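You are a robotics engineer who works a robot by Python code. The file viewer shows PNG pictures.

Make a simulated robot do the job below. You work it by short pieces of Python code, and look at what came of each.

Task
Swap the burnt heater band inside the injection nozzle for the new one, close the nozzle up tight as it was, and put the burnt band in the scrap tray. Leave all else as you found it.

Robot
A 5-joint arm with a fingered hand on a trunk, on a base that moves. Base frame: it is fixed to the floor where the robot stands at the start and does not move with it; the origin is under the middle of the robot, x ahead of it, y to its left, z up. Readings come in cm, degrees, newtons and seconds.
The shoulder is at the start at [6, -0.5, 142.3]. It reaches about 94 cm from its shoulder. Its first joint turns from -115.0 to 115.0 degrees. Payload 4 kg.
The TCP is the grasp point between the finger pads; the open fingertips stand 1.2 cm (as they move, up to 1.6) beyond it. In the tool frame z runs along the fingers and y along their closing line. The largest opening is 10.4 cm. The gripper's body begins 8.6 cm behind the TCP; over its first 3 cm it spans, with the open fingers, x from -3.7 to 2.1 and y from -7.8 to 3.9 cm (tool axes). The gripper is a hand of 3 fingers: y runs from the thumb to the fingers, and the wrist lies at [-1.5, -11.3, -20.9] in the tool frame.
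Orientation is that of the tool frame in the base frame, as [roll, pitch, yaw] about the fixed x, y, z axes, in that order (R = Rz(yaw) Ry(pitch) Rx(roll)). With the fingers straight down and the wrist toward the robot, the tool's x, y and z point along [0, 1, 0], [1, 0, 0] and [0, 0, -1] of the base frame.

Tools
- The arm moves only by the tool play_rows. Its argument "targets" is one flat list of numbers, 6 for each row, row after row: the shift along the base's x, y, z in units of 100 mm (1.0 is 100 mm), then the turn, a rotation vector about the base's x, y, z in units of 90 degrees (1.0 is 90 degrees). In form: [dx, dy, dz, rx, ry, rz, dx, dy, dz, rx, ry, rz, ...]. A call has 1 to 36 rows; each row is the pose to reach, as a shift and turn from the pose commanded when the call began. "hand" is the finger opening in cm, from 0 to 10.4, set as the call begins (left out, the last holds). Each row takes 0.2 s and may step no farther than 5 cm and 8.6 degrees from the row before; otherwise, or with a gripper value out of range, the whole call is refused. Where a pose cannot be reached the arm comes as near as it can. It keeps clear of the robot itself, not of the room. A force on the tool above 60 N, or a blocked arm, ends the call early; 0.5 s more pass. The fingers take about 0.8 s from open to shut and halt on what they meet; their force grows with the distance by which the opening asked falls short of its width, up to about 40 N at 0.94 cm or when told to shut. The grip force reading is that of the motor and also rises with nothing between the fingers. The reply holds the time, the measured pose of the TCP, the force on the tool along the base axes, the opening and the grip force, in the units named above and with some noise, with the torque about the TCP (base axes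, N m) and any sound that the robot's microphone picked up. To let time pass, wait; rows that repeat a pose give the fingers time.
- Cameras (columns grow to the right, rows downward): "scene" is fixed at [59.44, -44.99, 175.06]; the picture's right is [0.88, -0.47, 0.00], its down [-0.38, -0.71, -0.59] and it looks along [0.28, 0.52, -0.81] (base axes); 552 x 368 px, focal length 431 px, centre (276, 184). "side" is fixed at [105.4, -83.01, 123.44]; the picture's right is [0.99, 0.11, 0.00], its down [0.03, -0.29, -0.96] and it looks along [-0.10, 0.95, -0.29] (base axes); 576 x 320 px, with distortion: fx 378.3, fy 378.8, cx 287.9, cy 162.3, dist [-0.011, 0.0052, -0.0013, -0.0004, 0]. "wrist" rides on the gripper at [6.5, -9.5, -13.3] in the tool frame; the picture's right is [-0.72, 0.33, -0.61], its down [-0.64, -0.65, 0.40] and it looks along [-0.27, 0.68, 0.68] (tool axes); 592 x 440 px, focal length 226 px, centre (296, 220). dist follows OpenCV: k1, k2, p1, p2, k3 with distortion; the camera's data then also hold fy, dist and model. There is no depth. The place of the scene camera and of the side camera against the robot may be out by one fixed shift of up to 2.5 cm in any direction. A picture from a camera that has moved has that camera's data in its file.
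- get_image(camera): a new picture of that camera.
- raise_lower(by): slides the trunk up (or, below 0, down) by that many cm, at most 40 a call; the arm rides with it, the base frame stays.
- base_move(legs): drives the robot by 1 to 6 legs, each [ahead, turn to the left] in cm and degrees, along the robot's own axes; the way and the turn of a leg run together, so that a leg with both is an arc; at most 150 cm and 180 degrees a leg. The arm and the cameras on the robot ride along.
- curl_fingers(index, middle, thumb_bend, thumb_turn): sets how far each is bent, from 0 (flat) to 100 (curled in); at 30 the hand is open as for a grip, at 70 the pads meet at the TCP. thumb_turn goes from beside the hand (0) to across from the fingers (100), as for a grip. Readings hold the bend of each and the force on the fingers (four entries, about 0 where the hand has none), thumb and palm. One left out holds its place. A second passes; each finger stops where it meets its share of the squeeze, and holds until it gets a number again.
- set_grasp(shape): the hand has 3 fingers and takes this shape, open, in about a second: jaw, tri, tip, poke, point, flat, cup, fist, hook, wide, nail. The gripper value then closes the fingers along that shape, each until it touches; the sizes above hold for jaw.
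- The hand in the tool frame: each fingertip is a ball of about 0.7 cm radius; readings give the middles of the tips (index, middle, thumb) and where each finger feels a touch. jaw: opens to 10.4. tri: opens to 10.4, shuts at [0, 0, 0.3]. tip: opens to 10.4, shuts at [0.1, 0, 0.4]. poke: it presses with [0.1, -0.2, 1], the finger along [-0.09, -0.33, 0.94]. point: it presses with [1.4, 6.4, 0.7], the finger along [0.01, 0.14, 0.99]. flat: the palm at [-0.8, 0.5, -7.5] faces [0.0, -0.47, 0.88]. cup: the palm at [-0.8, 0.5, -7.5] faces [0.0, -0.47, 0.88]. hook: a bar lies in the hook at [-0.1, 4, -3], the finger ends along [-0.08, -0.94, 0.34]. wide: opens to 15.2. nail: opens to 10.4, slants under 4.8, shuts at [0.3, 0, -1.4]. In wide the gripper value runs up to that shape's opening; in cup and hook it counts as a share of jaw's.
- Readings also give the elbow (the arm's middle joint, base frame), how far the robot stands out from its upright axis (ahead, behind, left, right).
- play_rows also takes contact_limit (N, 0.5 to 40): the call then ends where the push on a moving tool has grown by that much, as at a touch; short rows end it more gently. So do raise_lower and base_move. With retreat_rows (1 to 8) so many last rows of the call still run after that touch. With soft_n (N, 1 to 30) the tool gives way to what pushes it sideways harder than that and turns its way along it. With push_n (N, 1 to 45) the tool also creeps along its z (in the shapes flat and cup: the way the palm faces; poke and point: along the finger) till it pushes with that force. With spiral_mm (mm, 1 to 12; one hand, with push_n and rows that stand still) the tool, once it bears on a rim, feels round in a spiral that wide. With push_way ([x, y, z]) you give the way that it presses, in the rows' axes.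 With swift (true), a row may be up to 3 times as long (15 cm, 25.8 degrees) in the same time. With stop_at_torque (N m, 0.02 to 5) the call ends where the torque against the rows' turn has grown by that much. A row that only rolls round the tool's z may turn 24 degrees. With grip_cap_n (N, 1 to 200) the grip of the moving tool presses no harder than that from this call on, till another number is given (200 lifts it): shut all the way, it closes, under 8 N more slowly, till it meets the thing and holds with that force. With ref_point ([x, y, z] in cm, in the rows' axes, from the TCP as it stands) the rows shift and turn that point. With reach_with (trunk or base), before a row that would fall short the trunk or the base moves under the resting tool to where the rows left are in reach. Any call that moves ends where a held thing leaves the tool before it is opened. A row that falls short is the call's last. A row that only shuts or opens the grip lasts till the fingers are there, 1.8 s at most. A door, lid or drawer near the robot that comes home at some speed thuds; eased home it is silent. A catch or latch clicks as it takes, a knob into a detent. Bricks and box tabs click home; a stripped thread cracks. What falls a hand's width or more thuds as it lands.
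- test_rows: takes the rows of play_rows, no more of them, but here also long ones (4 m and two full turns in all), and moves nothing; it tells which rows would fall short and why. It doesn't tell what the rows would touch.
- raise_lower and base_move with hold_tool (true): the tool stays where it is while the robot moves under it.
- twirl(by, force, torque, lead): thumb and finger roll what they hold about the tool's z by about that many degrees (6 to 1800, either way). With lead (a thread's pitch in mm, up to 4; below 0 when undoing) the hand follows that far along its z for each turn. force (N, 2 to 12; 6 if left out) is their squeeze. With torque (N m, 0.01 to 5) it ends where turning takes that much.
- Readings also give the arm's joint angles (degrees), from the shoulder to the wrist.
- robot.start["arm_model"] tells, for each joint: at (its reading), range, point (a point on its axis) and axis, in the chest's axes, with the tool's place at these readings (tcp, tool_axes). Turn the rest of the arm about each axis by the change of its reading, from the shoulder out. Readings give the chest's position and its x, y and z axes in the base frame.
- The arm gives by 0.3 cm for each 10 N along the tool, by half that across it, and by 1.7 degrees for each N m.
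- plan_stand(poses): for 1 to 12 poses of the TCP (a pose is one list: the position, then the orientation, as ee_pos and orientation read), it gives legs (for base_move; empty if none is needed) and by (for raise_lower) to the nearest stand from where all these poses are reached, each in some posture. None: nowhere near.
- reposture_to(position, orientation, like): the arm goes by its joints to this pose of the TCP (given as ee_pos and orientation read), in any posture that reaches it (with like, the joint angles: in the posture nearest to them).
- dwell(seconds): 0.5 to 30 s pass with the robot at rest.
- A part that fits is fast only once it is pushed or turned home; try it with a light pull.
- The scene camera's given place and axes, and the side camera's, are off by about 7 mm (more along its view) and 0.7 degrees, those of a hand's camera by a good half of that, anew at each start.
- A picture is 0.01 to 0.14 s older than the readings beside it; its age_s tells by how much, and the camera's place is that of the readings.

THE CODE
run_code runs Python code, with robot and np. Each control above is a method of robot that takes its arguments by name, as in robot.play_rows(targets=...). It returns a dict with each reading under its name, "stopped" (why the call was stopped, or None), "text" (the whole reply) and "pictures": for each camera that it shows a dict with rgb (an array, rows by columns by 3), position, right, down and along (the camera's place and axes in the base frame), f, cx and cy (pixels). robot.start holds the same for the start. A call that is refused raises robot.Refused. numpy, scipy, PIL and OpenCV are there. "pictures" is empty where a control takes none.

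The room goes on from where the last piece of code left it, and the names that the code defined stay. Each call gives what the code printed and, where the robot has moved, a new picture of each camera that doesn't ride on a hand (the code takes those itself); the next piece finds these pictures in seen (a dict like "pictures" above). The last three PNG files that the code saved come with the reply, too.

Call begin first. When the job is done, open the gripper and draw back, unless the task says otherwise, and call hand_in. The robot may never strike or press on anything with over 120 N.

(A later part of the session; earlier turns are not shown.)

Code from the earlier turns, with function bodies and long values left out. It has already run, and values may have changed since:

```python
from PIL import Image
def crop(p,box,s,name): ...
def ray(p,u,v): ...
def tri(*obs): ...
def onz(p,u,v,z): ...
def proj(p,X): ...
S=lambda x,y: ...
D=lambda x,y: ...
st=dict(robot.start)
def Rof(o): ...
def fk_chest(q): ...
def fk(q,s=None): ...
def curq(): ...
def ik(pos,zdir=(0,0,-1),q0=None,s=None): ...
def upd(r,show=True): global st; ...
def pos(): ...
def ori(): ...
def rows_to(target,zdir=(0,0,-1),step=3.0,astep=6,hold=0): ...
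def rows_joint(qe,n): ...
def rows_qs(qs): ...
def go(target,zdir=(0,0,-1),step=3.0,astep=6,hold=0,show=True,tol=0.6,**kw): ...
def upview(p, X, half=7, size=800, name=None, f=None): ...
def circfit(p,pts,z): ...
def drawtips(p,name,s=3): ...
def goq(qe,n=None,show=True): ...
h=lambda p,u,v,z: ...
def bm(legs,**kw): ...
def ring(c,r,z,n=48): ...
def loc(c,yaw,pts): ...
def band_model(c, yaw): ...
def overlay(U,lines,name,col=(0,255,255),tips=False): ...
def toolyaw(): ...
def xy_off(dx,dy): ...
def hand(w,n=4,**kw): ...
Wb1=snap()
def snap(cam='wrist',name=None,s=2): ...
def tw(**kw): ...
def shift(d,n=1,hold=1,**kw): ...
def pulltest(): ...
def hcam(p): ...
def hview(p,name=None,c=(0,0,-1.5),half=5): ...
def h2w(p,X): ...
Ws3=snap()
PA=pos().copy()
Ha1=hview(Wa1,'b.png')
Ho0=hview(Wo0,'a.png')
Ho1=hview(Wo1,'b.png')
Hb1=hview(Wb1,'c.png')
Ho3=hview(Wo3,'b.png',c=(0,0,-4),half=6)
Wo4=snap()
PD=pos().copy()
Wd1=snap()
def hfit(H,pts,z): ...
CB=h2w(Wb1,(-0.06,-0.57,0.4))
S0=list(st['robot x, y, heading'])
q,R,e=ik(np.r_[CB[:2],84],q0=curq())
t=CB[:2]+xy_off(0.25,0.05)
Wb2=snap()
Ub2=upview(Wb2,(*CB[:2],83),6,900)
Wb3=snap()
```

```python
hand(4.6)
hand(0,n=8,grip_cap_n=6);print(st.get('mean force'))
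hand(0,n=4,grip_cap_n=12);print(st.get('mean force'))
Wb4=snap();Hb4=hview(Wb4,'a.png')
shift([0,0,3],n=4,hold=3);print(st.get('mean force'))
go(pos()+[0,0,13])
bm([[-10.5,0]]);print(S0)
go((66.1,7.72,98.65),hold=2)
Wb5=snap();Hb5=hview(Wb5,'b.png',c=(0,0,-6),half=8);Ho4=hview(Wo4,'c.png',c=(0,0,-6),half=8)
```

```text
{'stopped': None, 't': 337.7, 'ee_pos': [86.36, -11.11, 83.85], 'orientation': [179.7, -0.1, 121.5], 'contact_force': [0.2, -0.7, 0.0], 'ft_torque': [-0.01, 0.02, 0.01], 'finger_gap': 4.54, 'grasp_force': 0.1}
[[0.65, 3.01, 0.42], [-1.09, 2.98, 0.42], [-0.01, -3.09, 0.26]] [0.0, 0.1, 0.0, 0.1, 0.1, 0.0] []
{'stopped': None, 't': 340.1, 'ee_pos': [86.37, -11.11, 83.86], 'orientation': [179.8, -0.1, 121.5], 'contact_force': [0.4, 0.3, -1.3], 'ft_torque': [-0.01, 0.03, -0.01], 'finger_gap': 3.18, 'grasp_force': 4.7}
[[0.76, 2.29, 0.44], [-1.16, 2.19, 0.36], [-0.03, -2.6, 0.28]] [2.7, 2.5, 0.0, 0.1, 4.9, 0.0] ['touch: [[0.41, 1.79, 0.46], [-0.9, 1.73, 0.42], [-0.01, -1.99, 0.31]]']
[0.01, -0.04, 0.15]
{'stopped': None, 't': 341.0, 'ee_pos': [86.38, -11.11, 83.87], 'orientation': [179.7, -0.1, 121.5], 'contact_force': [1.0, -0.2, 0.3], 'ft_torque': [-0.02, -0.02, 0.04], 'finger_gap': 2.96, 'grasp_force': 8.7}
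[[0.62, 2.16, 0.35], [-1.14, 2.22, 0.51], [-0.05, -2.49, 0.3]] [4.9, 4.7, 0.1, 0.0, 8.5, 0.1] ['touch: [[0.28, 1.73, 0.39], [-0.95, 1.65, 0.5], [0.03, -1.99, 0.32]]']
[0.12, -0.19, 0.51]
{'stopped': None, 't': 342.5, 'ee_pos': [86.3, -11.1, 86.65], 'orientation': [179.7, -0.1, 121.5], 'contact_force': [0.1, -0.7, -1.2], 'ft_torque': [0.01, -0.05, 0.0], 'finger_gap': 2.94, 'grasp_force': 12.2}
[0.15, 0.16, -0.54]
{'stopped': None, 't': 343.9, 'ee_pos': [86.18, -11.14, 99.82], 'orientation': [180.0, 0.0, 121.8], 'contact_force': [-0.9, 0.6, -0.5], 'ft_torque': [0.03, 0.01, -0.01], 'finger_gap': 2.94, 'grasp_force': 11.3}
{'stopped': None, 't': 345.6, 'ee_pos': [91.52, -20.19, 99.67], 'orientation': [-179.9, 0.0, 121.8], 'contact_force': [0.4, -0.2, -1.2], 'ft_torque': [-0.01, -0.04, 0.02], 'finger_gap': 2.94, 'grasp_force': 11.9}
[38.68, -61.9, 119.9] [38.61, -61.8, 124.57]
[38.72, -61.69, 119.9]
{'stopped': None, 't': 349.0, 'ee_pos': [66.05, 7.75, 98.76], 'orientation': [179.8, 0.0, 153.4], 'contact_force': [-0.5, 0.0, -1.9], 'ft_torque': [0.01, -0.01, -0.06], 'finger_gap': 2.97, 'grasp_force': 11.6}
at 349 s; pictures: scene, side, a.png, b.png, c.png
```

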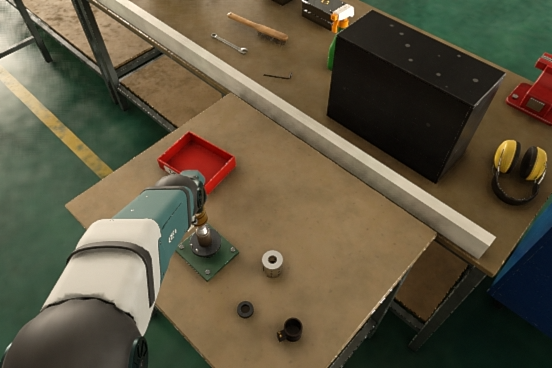

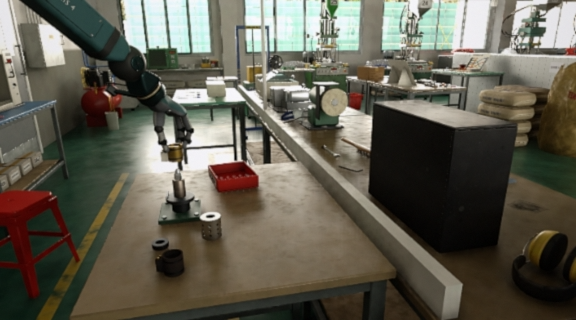

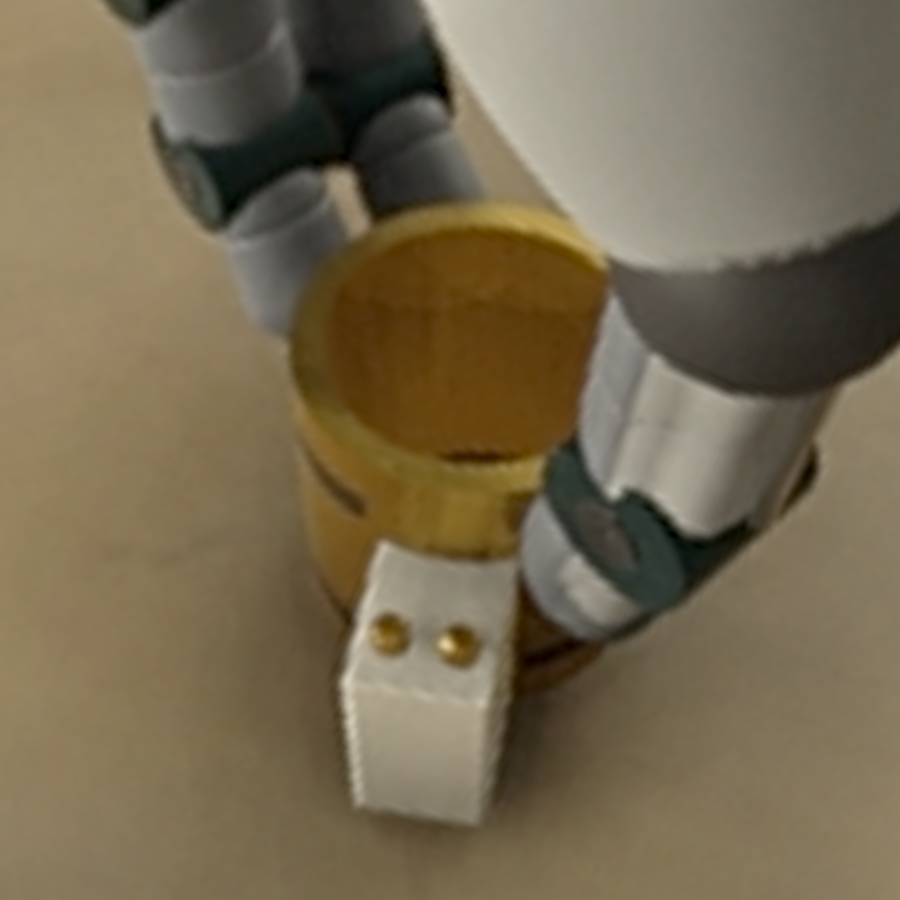

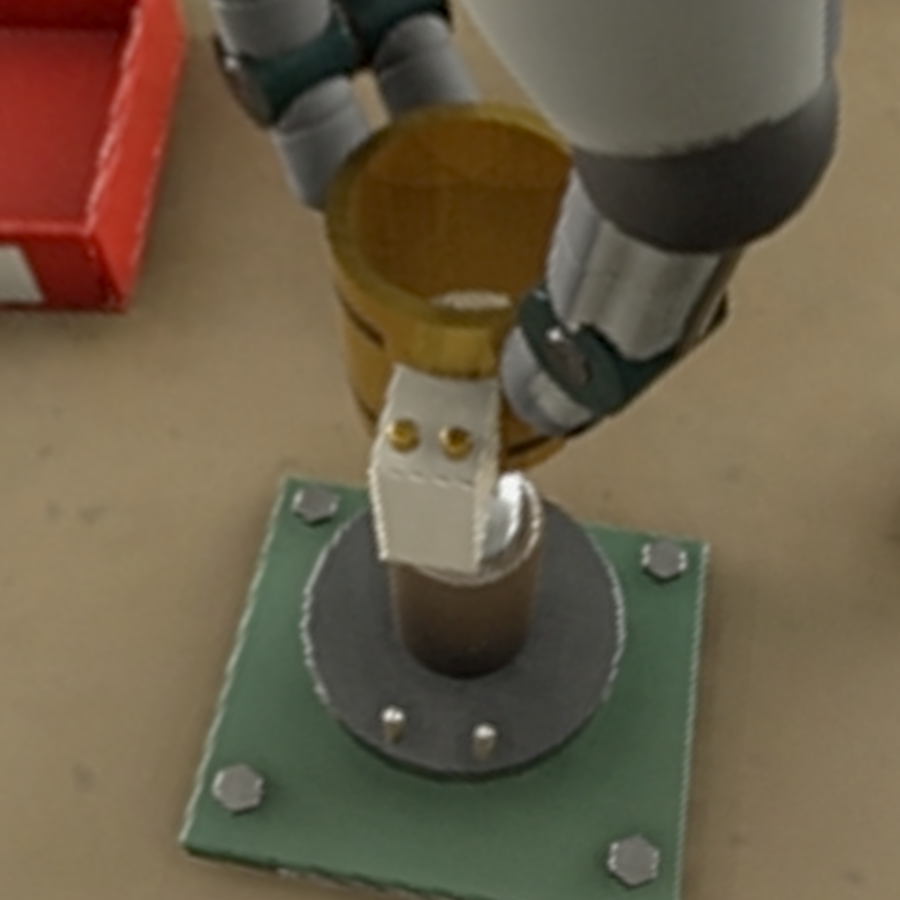

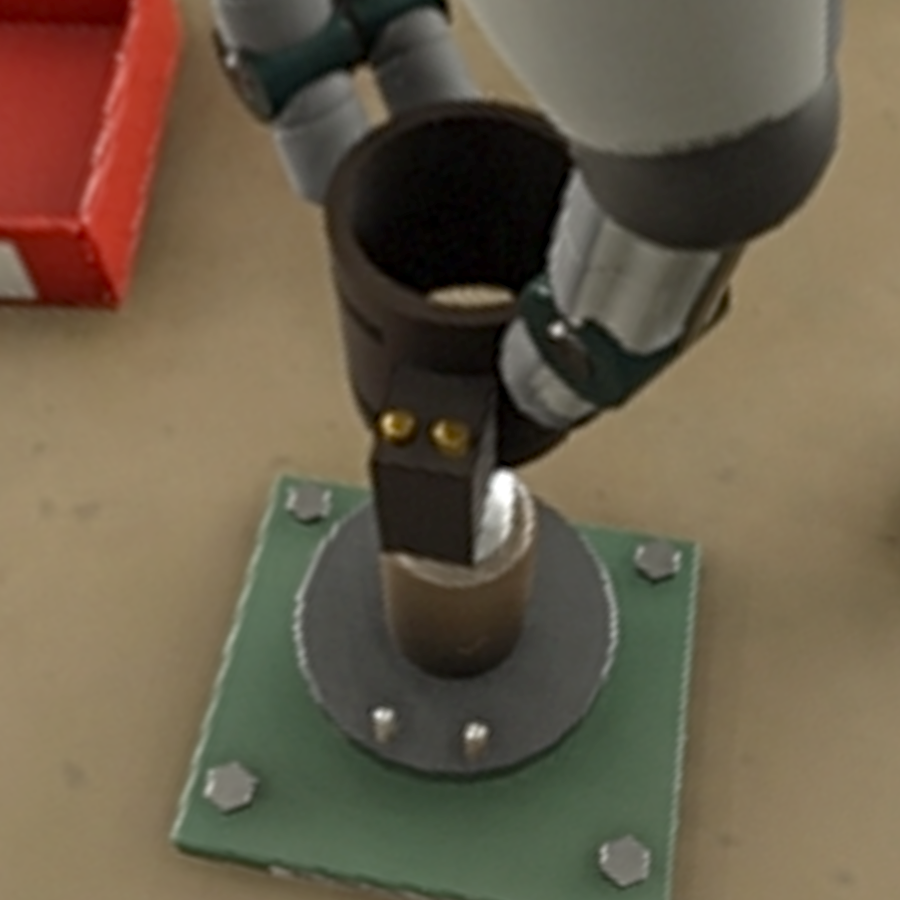

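```python
shift([0.05,-0.09,0])
r=shift([0,0,-4.4],n=11,hold=3,contact_limit=3)
Wb6=snap();Hb6=hview(Wb6,'a.png',c=(0,0,-4),half=6)
Image.fromarray(((Hb6['rgb'].astype(int)+Ho3['rgb'])//2).astype(np.uint8)).save('b.png')
```

```text
{'stopped': None, 't': 349.5, 'ee_pos': [66.16, 7.59, 98.9], 'orientation': [179.8, 0.0, 153.4], 'contact_force': [-0.5, 0.3, -1.2], 'ft_torque': [-0.01, -0.03, -0.01], 'finger_gap': 2.97, 'grasp_force': 11.9}
{'stopped': None, 't': 352.5, 'ee_pos': [66.21, 7.64, 94.36], 'orientation': [179.8, 0.0, 153.4], 'contact_force': [0.4, 0.2, -0.6], 'ft_torque': [0.01, -0.01, 0.0], 'finger_gap': 2.97, 'grasp_force': 11.8}
at 353 s; pictures: scene, side, a.png, b.png
```

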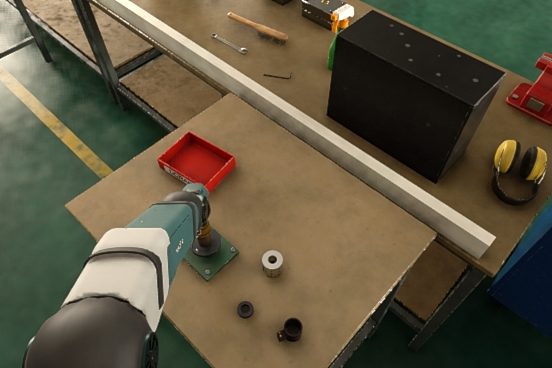

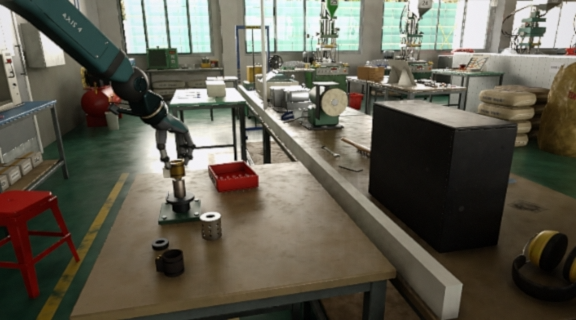

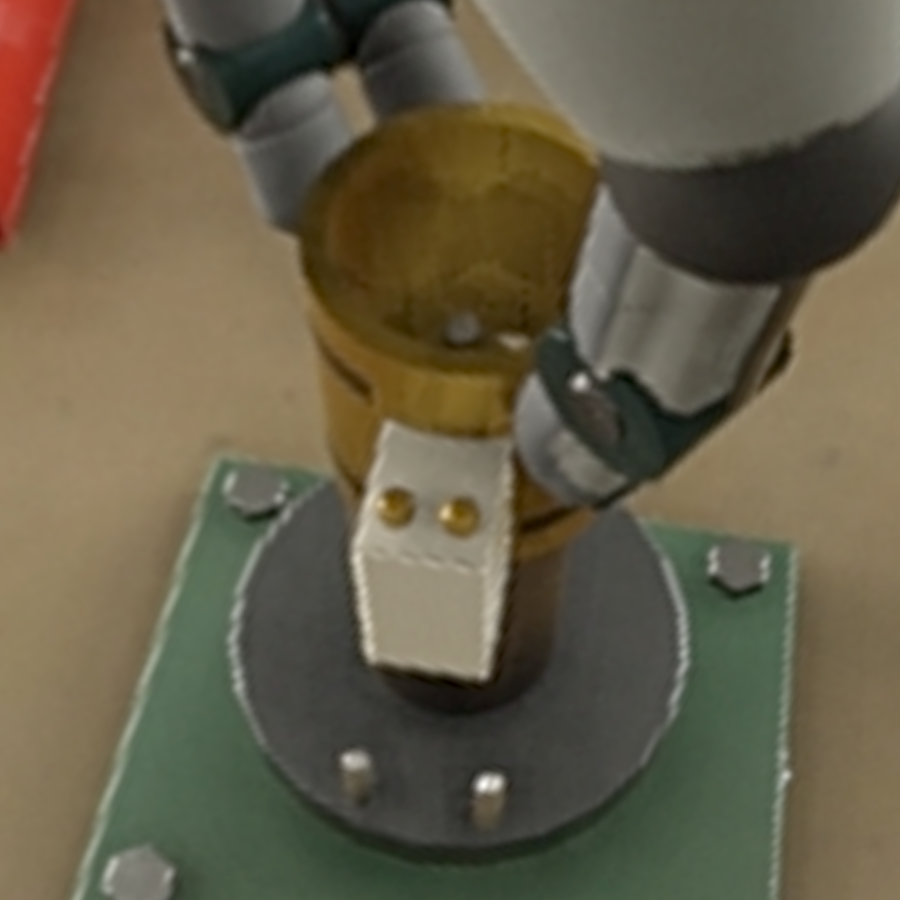

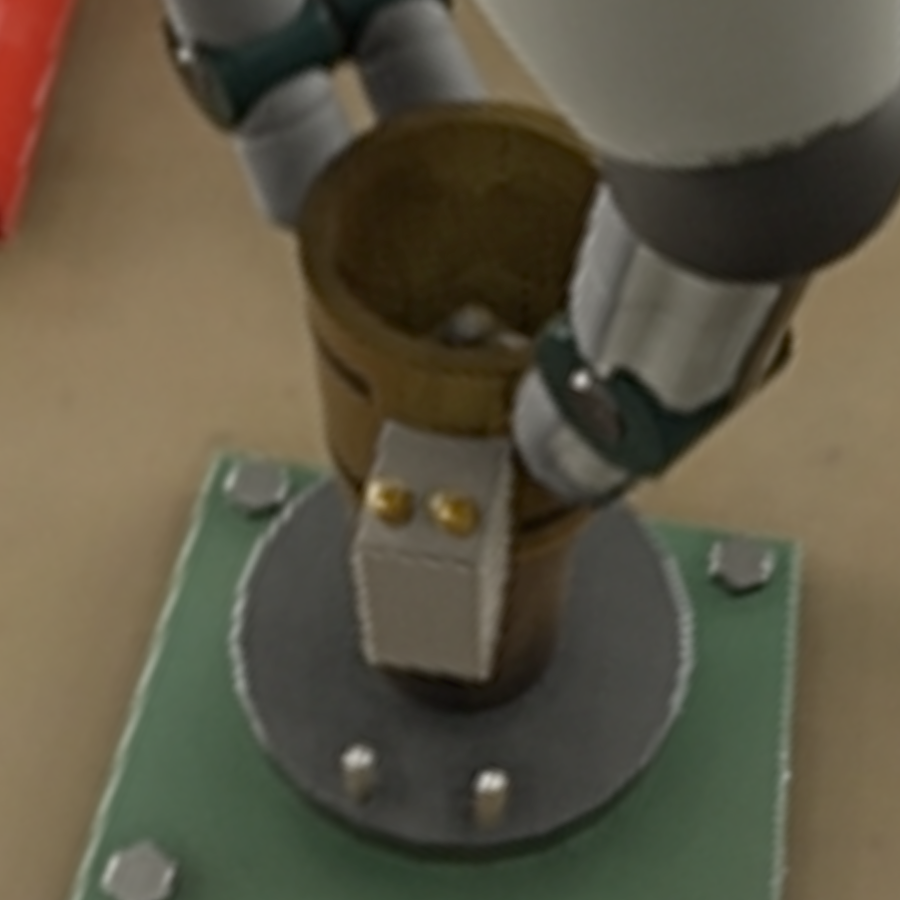

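```python
shift([-0.05,0.09,0])
r=shift([0,0,-3.7],n=18,hold=3,contact_limit=4);print(st.get('mean force'))
Wb7=snap();Hb7=hview(Wb7,'a.png')
```

```text
{'stopped': None, 't': 353.0, 'ee_pos': [66.12, 7.74, 94.3], 'orientation': [179.8, 0.0, 153.4], 'contact_force': [-0.7, 0.3, 0.3], 'ft_torque': [-0.03, -0.01, 0.0], 'finger_gap': 2.97, 'grasp_force': 12.3}
{'stopped': None, 't': 358.0, 'ee_pos': [66.19, 7.72, 90.64], 'orientation': [179.8, 0.0, 153.4], 'contact_force': [-0.5, 1.6, -1.4], 'ft_torque': [0.05, 0.01, -0.01], 'finger_gap': 3.06, 'grasp_force': 12.2}
[0.42, 1.32, -0.83]
at 358 s; pictures: scene, side, a.png
```

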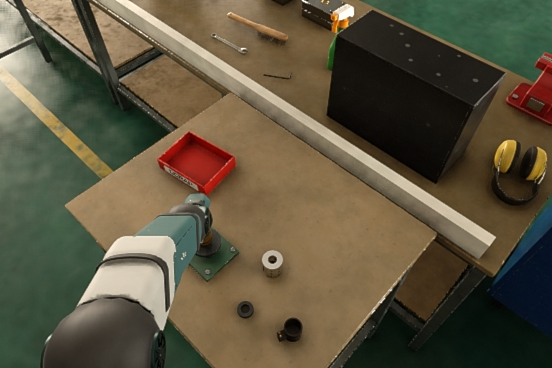

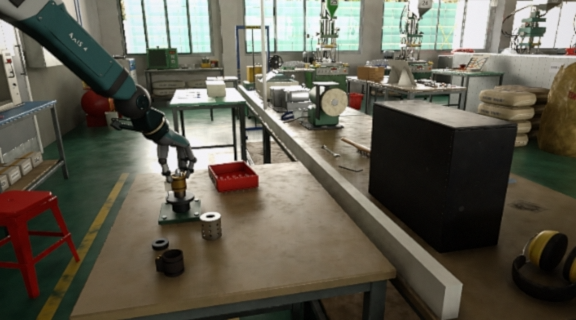

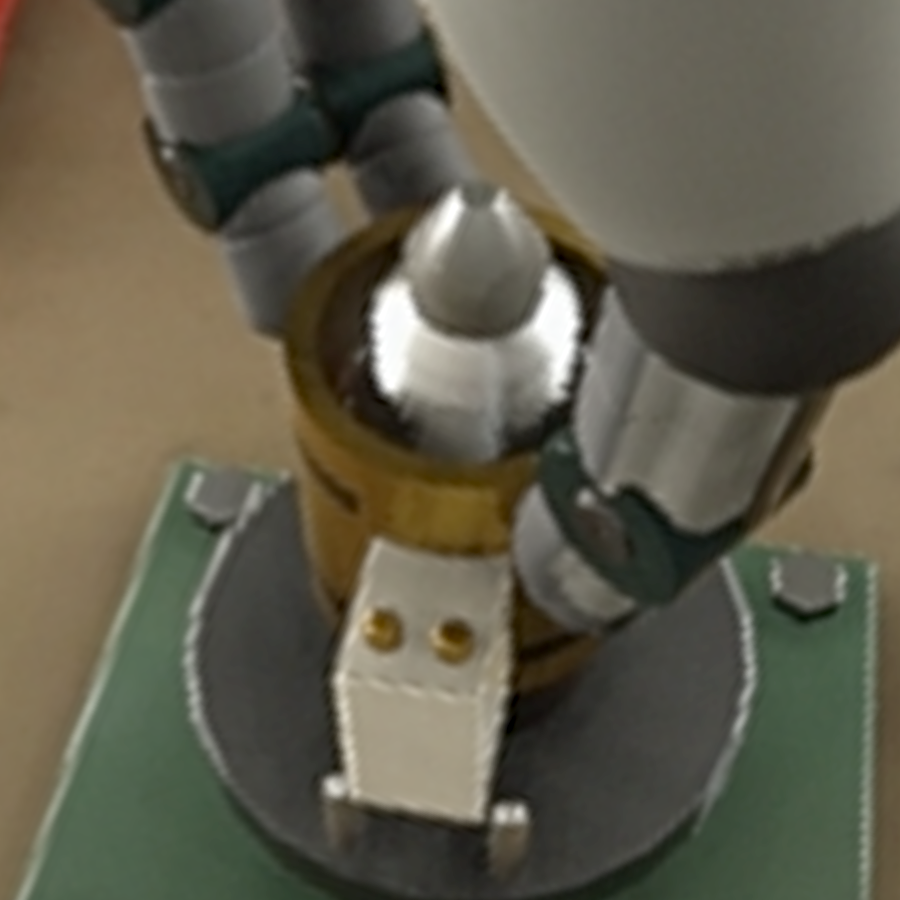

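```python
shift([0.015,0.05,0])
r=shift([0,0,-2.4],n=20,hold=2,contact_limit=5)
r=upd(robot.dwell(seconds=0.6));print(st.get('mean force'))
Wb8=snap();Hb8=hview(Wb8,'a.png')
```

```text
{'stopped': None, 't': 358.4, 'ee_pos': [66.19, 7.72, 90.63], 'orientation': [179.8, 0.0, 153.4], 'contact_force': [0.6, 1.6, -1.1], 'ft_torque': [-0.01, 0.0, 0.01], 'finger_gap': 3.06, 'grasp_force': 11.9}
{'stopped': "stopped in row 21: the force on the tool changed by as much as was asked; the commanded pose now lies on the row's line, as far along as the tool got", 't': 363.1, 'ee_pos': [66.11, 7.76, 88.74], 'orientation': [179.5, 0.0, 153.5], 'contact_force': [-0.3, 0.3, 0.9], 'ft_torque': [0.03, 0.0, -0.03], 'finger_gap': 3.0, 'grasp_force': 12.1}
{'stopped': None, 't': 363.7, 'ee_pos': [66.11, 7.76, 88.74], 'orientation': [179.5, 0.0, 153.5], 'contact_force': [-0.2, 0.2, 0.1], 'ft_torque': [0.0, 0.02, -0.02], 'finger_gap': 3.0, 'grasp_force': 12.0}
[0.35, 0.44, 0.66]
at 364 s; pictures: scene, side, a.png
```

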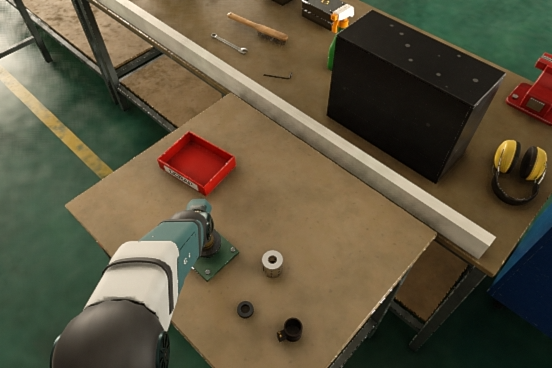

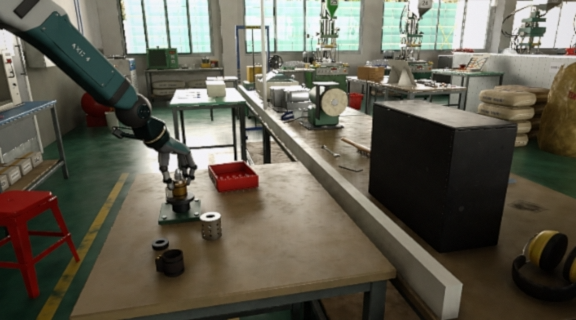

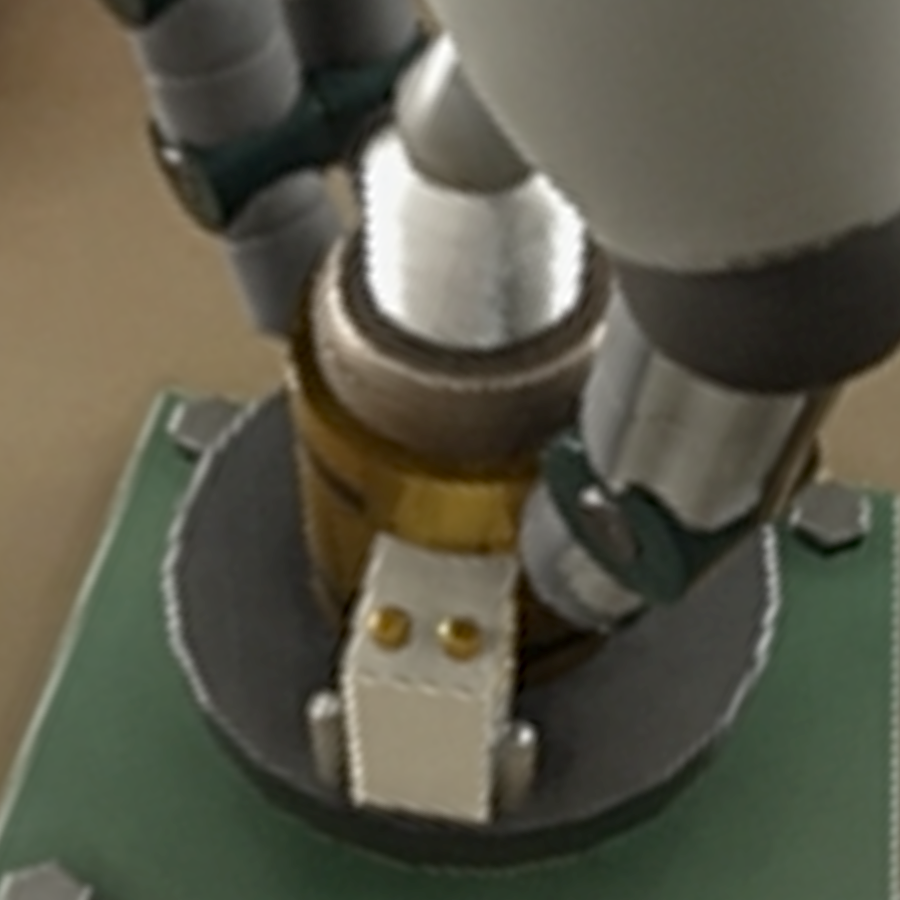

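```python
hand(4.4);hand(6.5)
Wb9=snap();Hb9=hview(Wb9,'a.png')
shift([0,0,9],n=6)
go(PA+[0,0,13]);go(PA+[0,0,4]);go(PA+[0,0,0.03],step=0.7,hold=2,contact_limit=4)
Wa2=snap();Ha2=hview(Wa2,'b.png')
Image.fromarray(((Ha2['rgb'].astype(int)+Ha1['rgb'])//2).astype(np.uint8)).save('c.png')
```

```text
{'stopped': None, 't': 365.2, 'ee_pos': [66.1, 7.76, 88.72], 'orientation': [179.5, 0.0, 153.5], 'contact_force': [1.0, 0.3, 0.1], 'ft_torque': [-0.01, 0.01, -0.01], 'finger_gap': 4.4, 'grasp_force': 0.0}
[[0.64, 2.88, 0.4], [-1.07, 2.95, 0.31], [0.03, -3.08, 0.27]] [0.0, 0.1, 0.0, 0.0, 0.1, 0.0] []
{'stopped': None, 't': 366.6, 'ee_pos': [66.1, 7.76, 88.72], 'orientation': [179.5, 0.0, 153.5], 'contact_force': [0.2, 0.6, 0.3], 'ft_torque': [0.01, 0.01, 0.01], 'finger_gap': 6.44, 'grasp_force': 0.2}
[[0.58, 3.89, 0.4], [-1.05, 3.93, 0.4], [-0.03, -4.05, 0.2]] [0.1, 0.0, 0.0, 0.0, 0.0, 0.1] []
{'stopped': None, 't': 368.4, 'ee_pos': [66.12, 7.65, 97.58], 'orientation': [179.5, 0.0, 153.5], 'contact_force': [0.4, -0.4, -0.6], 'ft_torque': [0.02, 0.02, 0.0], 'finger_gap': 6.44, 'grasp_force': 0.0}
{'stopped': None, 't': 370.0, 'ee_pos': [77.84, -3.45, 97.27], 'orientation': [-179.6, 0.1, 140.2], 'contact_force': [-0.6, -0.6, -0.2], 'ft_torque': [0.01, -0.05, 0.0], 'finger_gap': 6.44, 'grasp_force': 0.1}
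{'stopped': None, 't': 371.3, 'ee_pos': [78.15, -3.55, 87.81], 'orientation': [179.9, 0.1, 140.2], 'contact_force': [0.0, -1.8, -0.2], 'ft_torque': [-0.02, -0.01, 0.01], 'finger_gap': 6.44, 'grasp_force': 0.1}
{'stopped': None, 't': 373.4, 'ee_pos': [77.62, -3.69, 84.29], 'orientation': [179.9, 0.0, 140.2], 'contact_force': [0.7, -0.1, 0.0], 'ft_torque': [-0.04, 0.02, 0.03], 'finger_gap': 6.44, 'grasp_force': 0.1}
at 373 s; pictures: scene, side, a.png, b.png, c.png
```

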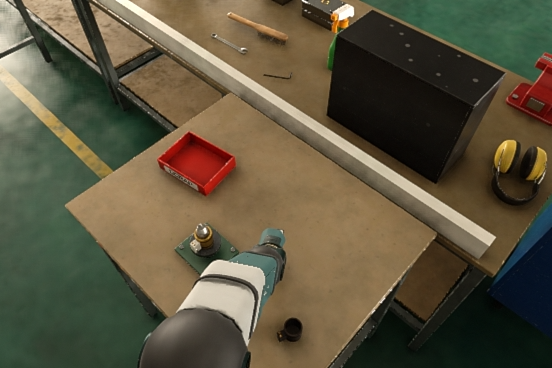

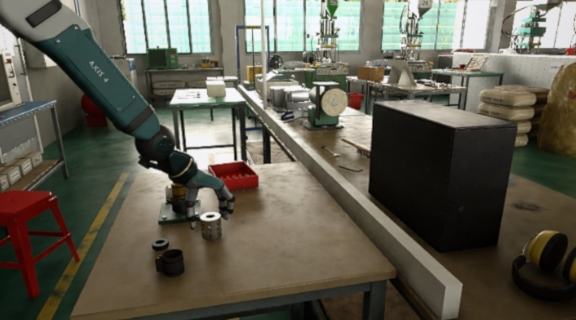

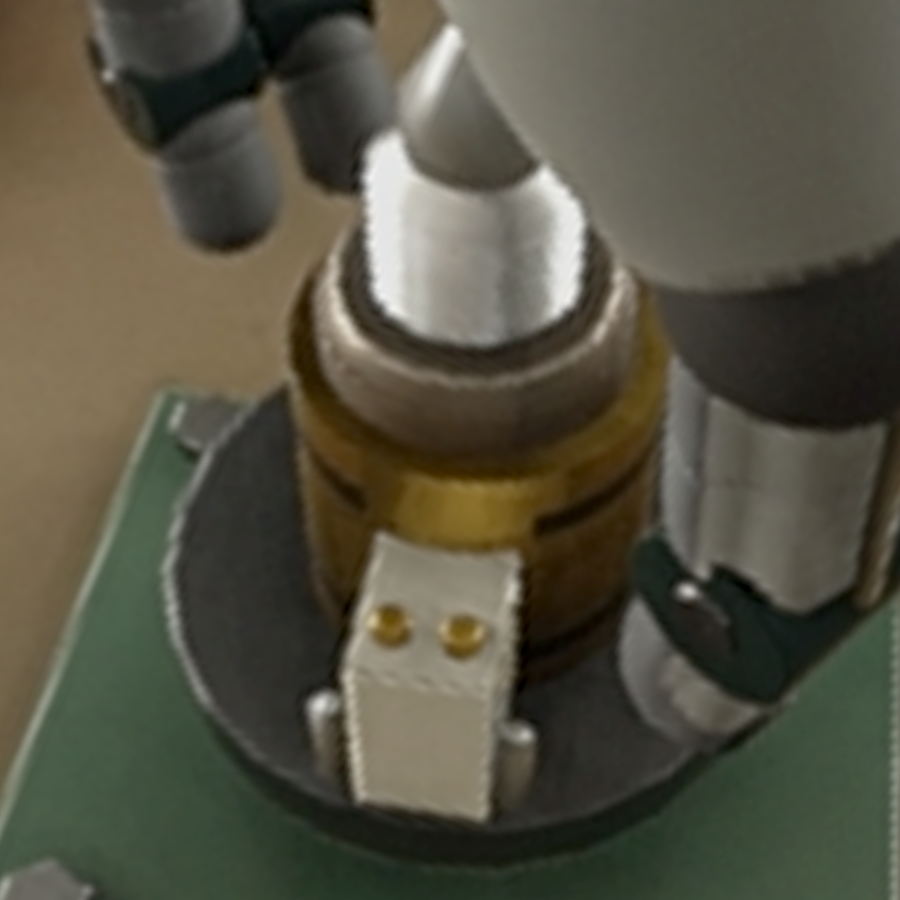

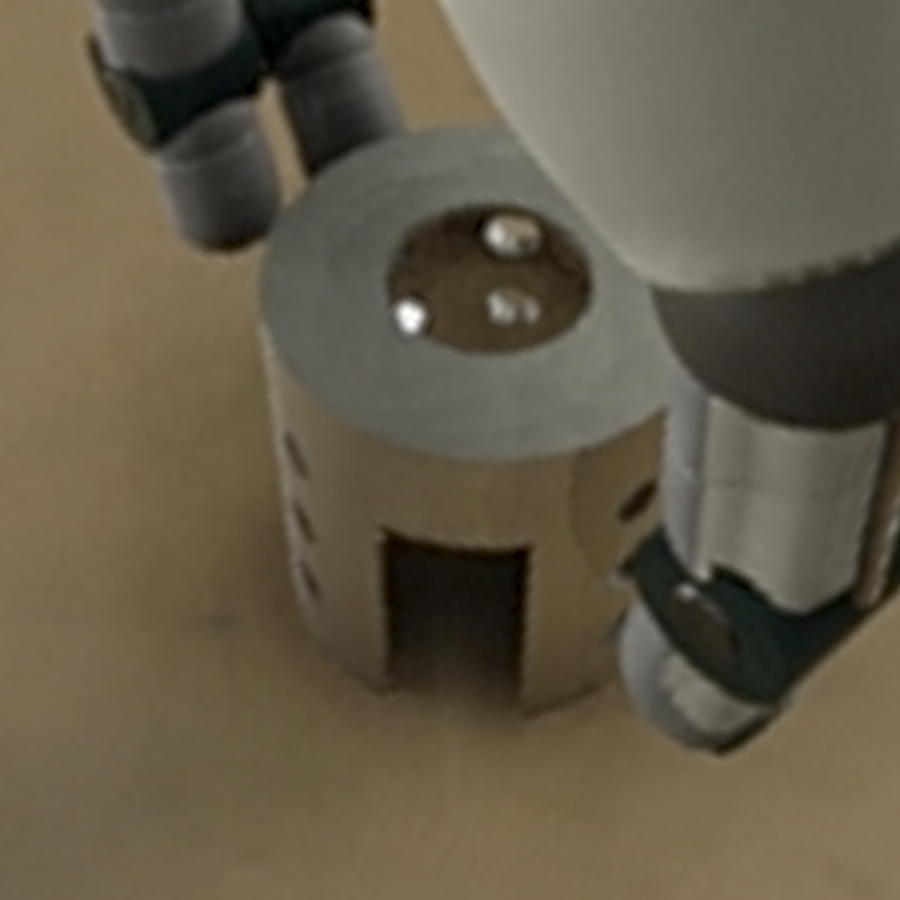

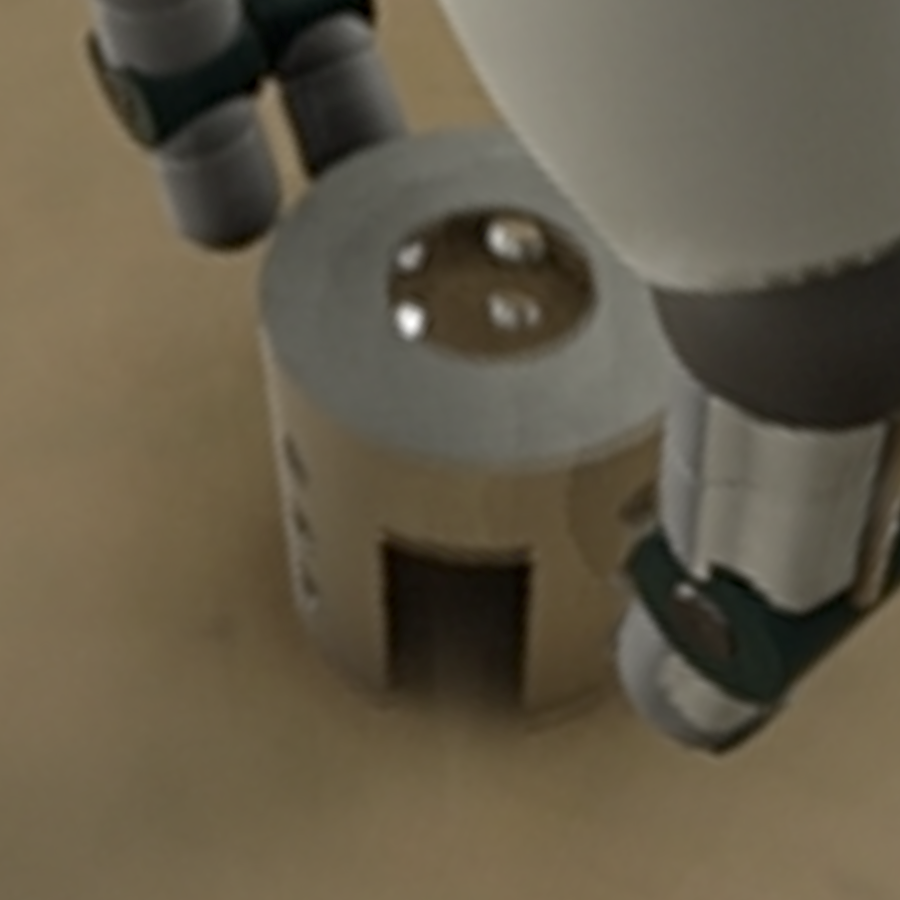

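```python
shift([0.24,0.1,-0.2],hold=2)
hand(5.2)
hand(0,n=8,grip_cap_n=6);print(st.get('mean force'))
hand(0,n=6,grip_cap_n=12);print(st.get('mean force'))
Wa3=snap();Ha3=hview(Wa3,'a.png')
shift([0,0,3],n=4,hold=3);print(st.get('mean force'))
go(pos()+[0,0,12.5])
go((66.1,7.8,99.3));go((66.1,7.8,98.6),hold=2)
Wa4=snap();Ha4=hview(Wa4,'b.png',c=(0,0,-6),half=8);Hs3b=hview(Ws3,'c.png',c=(0,0,-6),half=8)
```

```text
{'stopped': None, 't': 374.1, 'ee_pos': [77.95, -3.48, 83.98], 'orientation': [179.8, 0.0, 140.2], 'contact_force': [-0.3, -0.3, -0.3], 'ft_torque': [0.03, 0.02, 0.0], 'finger_gap': 6.44, 'grasp_force': 0.0}
{'stopped': None, 't': 375.5, 'ee_pos': [77.95, -3.49, 83.96], 'orientation': [179.8, 0.0, 140.2], 'contact_force': [0.3, -0.5, -0.1], 'ft_torque': [-0.01, -0.01, 0.02], 'finger_gap': 5.21, 'grasp_force': 0.2}
[[0.64, 3.33, 0.4], [-1.12, 3.3, 0.45], [-0.04, -3.4, 0.29]] [0.0, 0.0, 0.0, 0.0, 0.0, 0.0] []
{'stopped': None, 't': 377.7, 'ee_pos': [77.95, -3.49, 83.94], 'orientation': [179.8, 0.0, 140.2], 'contact_force': [-0.2, 0.2, -0.3], 'ft_torque': [0.03, -0.01, 0.02], 'finger_gap': 4.1, 'grasp_force': 6.4}
[[0.72, 2.65, 0.39], [-1.12, 2.68, 0.41], [0.02, -2.91, 0.31]] [2.4, 2.8, 0.1, 0.0, 5.5, 0.0] ['touch: [[0.47, 2.14, 0.44], [-0.98, 2.09, 0.37], [-0.01, -2.23, 0.35]]']
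[-0.09, -0.02, -0.12]
{'stopped': None, 't': 379.0, 'ee_pos': [77.95, -3.49, 83.95], 'orientation': [179.8, 0.0, 140.2], 'contact_force': [0.2, -0.6, 0.6], 'ft_torque': [0.02, -0.04, 0.0], 'finger_gap': 3.86, 'grasp_force': 11.9}
[[0.53, 2.46, 0.4], [-1.05, 2.57, 0.3], [0.03, -2.8, 0.24]] [6.6, 5.5, 0.1, 0.0, 11.5, 0.0] ['touch: [[0.45, 1.98, 0.4], [-0.84, 2.16, 0.41], [-0.1, -2.34, 0.33]]']
[-0.12, 0.11, -0.11]
{'stopped': None, 't': 380.5, 'ee_pos': [77.91, -3.49, 87.06], 'orientation': [179.9, 0.0, 140.2], 'contact_force': [0.4, -0.3, -1.5], 'ft_torque': [-0.01, 0.01, -0.02], 'finger_gap': 3.86, 'grasp_force': 11.8}
[-0.28, 0.15, -1.12]
{'stopped': None, 't': 382.1, 'ee_pos': [77.94, -3.42, 99.6], 'orientation': [179.9, 0.0, 140.2], 'contact_force': [-0.6, -0.4, -1.0], 'ft_torque': [-0.04, 0.03, 0.0], 'finger_gap': 3.86, 'grasp_force': 11.9}
{'stopped': None, 't': 383.9, 'ee_pos': [66.09, 7.68, 99.21], 'orientation': [179.7, -0.2, 153.2], 'contact_force': [-0.2, -0.1, -1.4], 'ft_torque': [0.05, 0.01, -0.03], 'finger_gap': 3.86, 'grasp_force': 12.1}
{'stopped': None, 't': 384.6, 'ee_pos': [66.0, 7.81, 98.69], 'orientation': [-179.5, 0.0, 153.5], 'contact_force': [0.3, 0.4, -1.5], 'ft_torque': [0.01, 0.03, 0.0], 'finger_gap': 3.86, 'grasp_force': 12.1}
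at 385 s; pictures: scene, side, a.png, b.png, c.png
```

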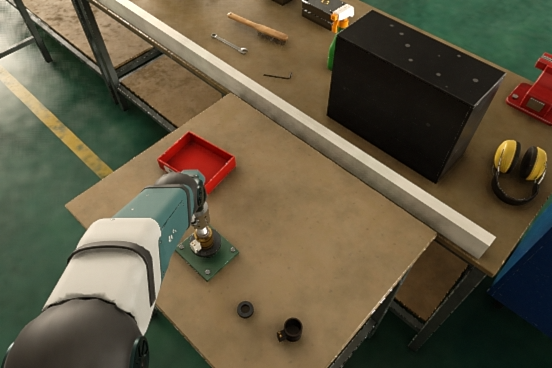

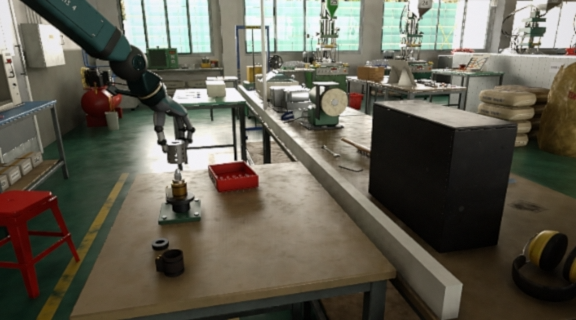

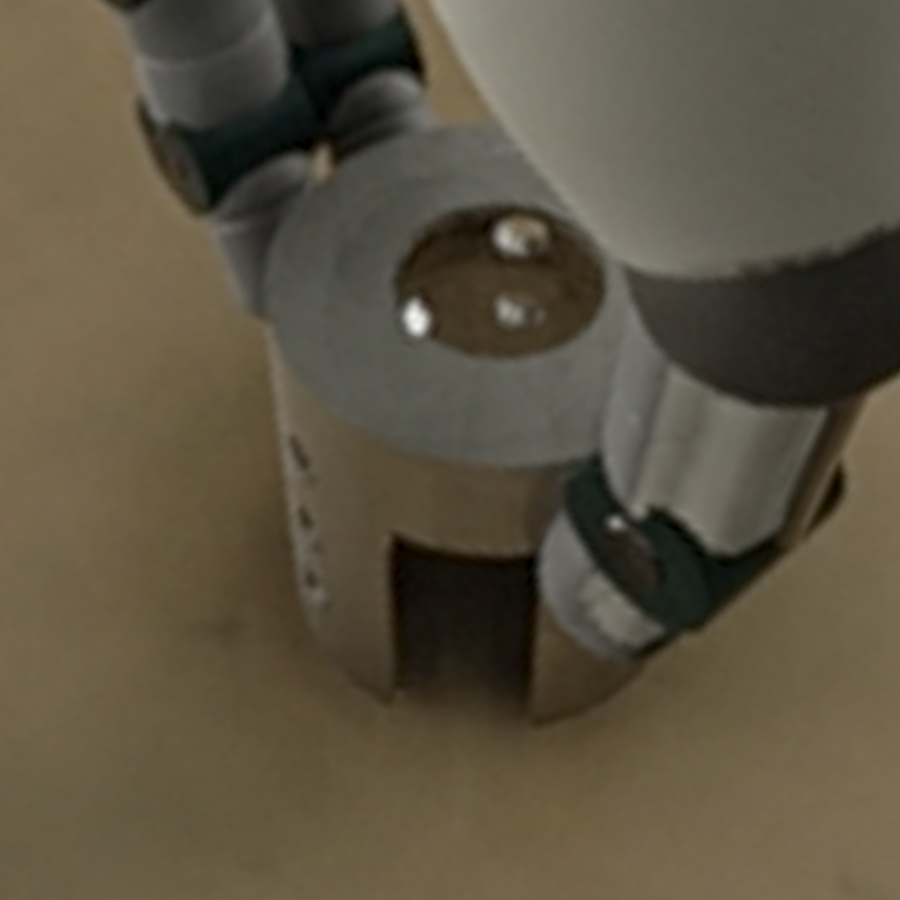

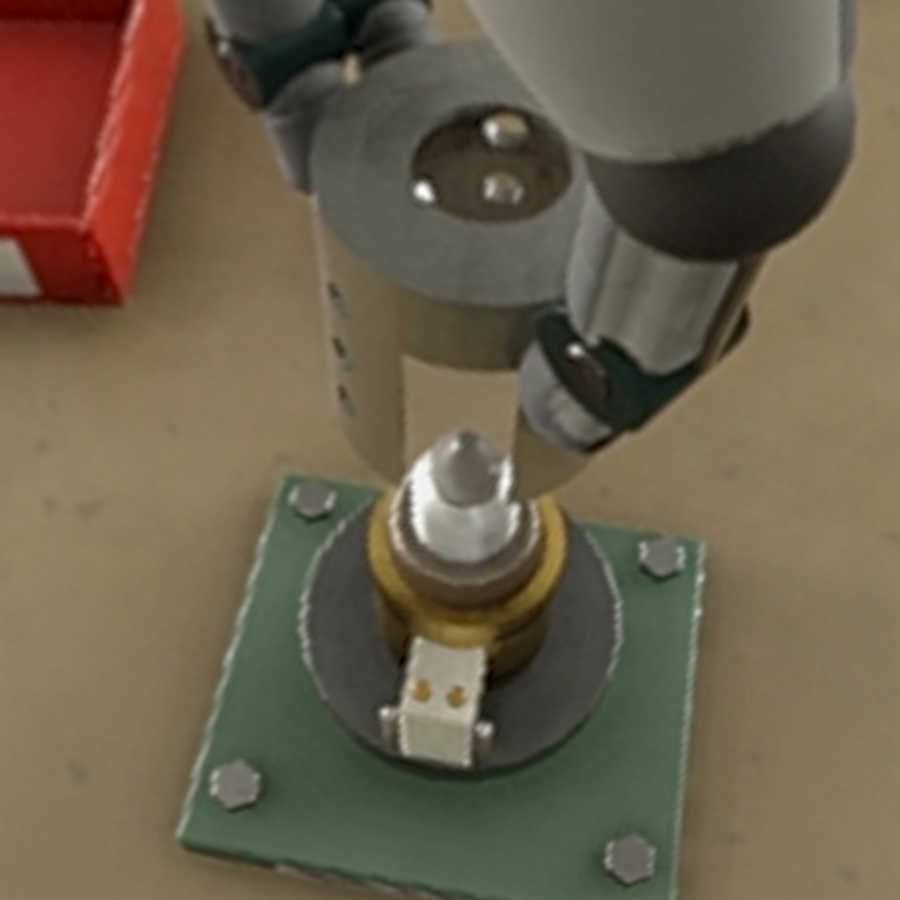

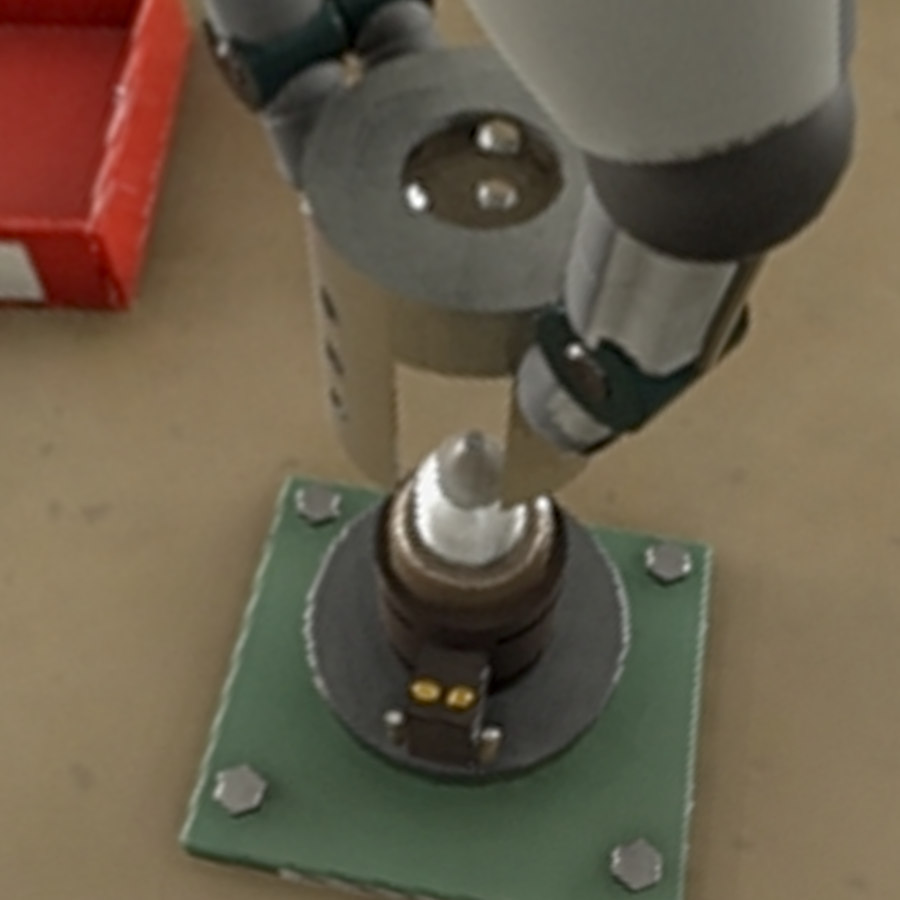

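```python
shift([-0.08,0.16,0])
r=shift([0,0,-5.0],n=14,hold=3,contact_limit=3);print(st.get('mean force'))
Wa5=snap();Ha5=hview(Wa5,'a.png',c=(0,0,-3.5),half=6)
```

```text
{'stopped': None, 't': 385.1, 'ee_pos': [65.96, 8.06, 98.63], 'orientation': [-179.7, 0.1, 153.7], 'contact_force': [-0.4, -0.2, -0.8], 'ft_torque': [-0.01, 0.02, 0.04], 'finger_gap': 3.86, 'grasp_force': 12.5}
{'stopped': None, 't': 388.6, 'ee_pos': [66.11, 8.1, 93.61], 'orientation': [-179.7, 0.1, 153.7], 'contact_force': [0.5, -0.1, -0.8], 'ft_torque': [0.0, 0.04, 0.02], 'finger_gap': 3.86, 'grasp_force': 11.8}
[0.02, -0.07, -1.43]
at 389 s; pictures: scene, side, a.png
```

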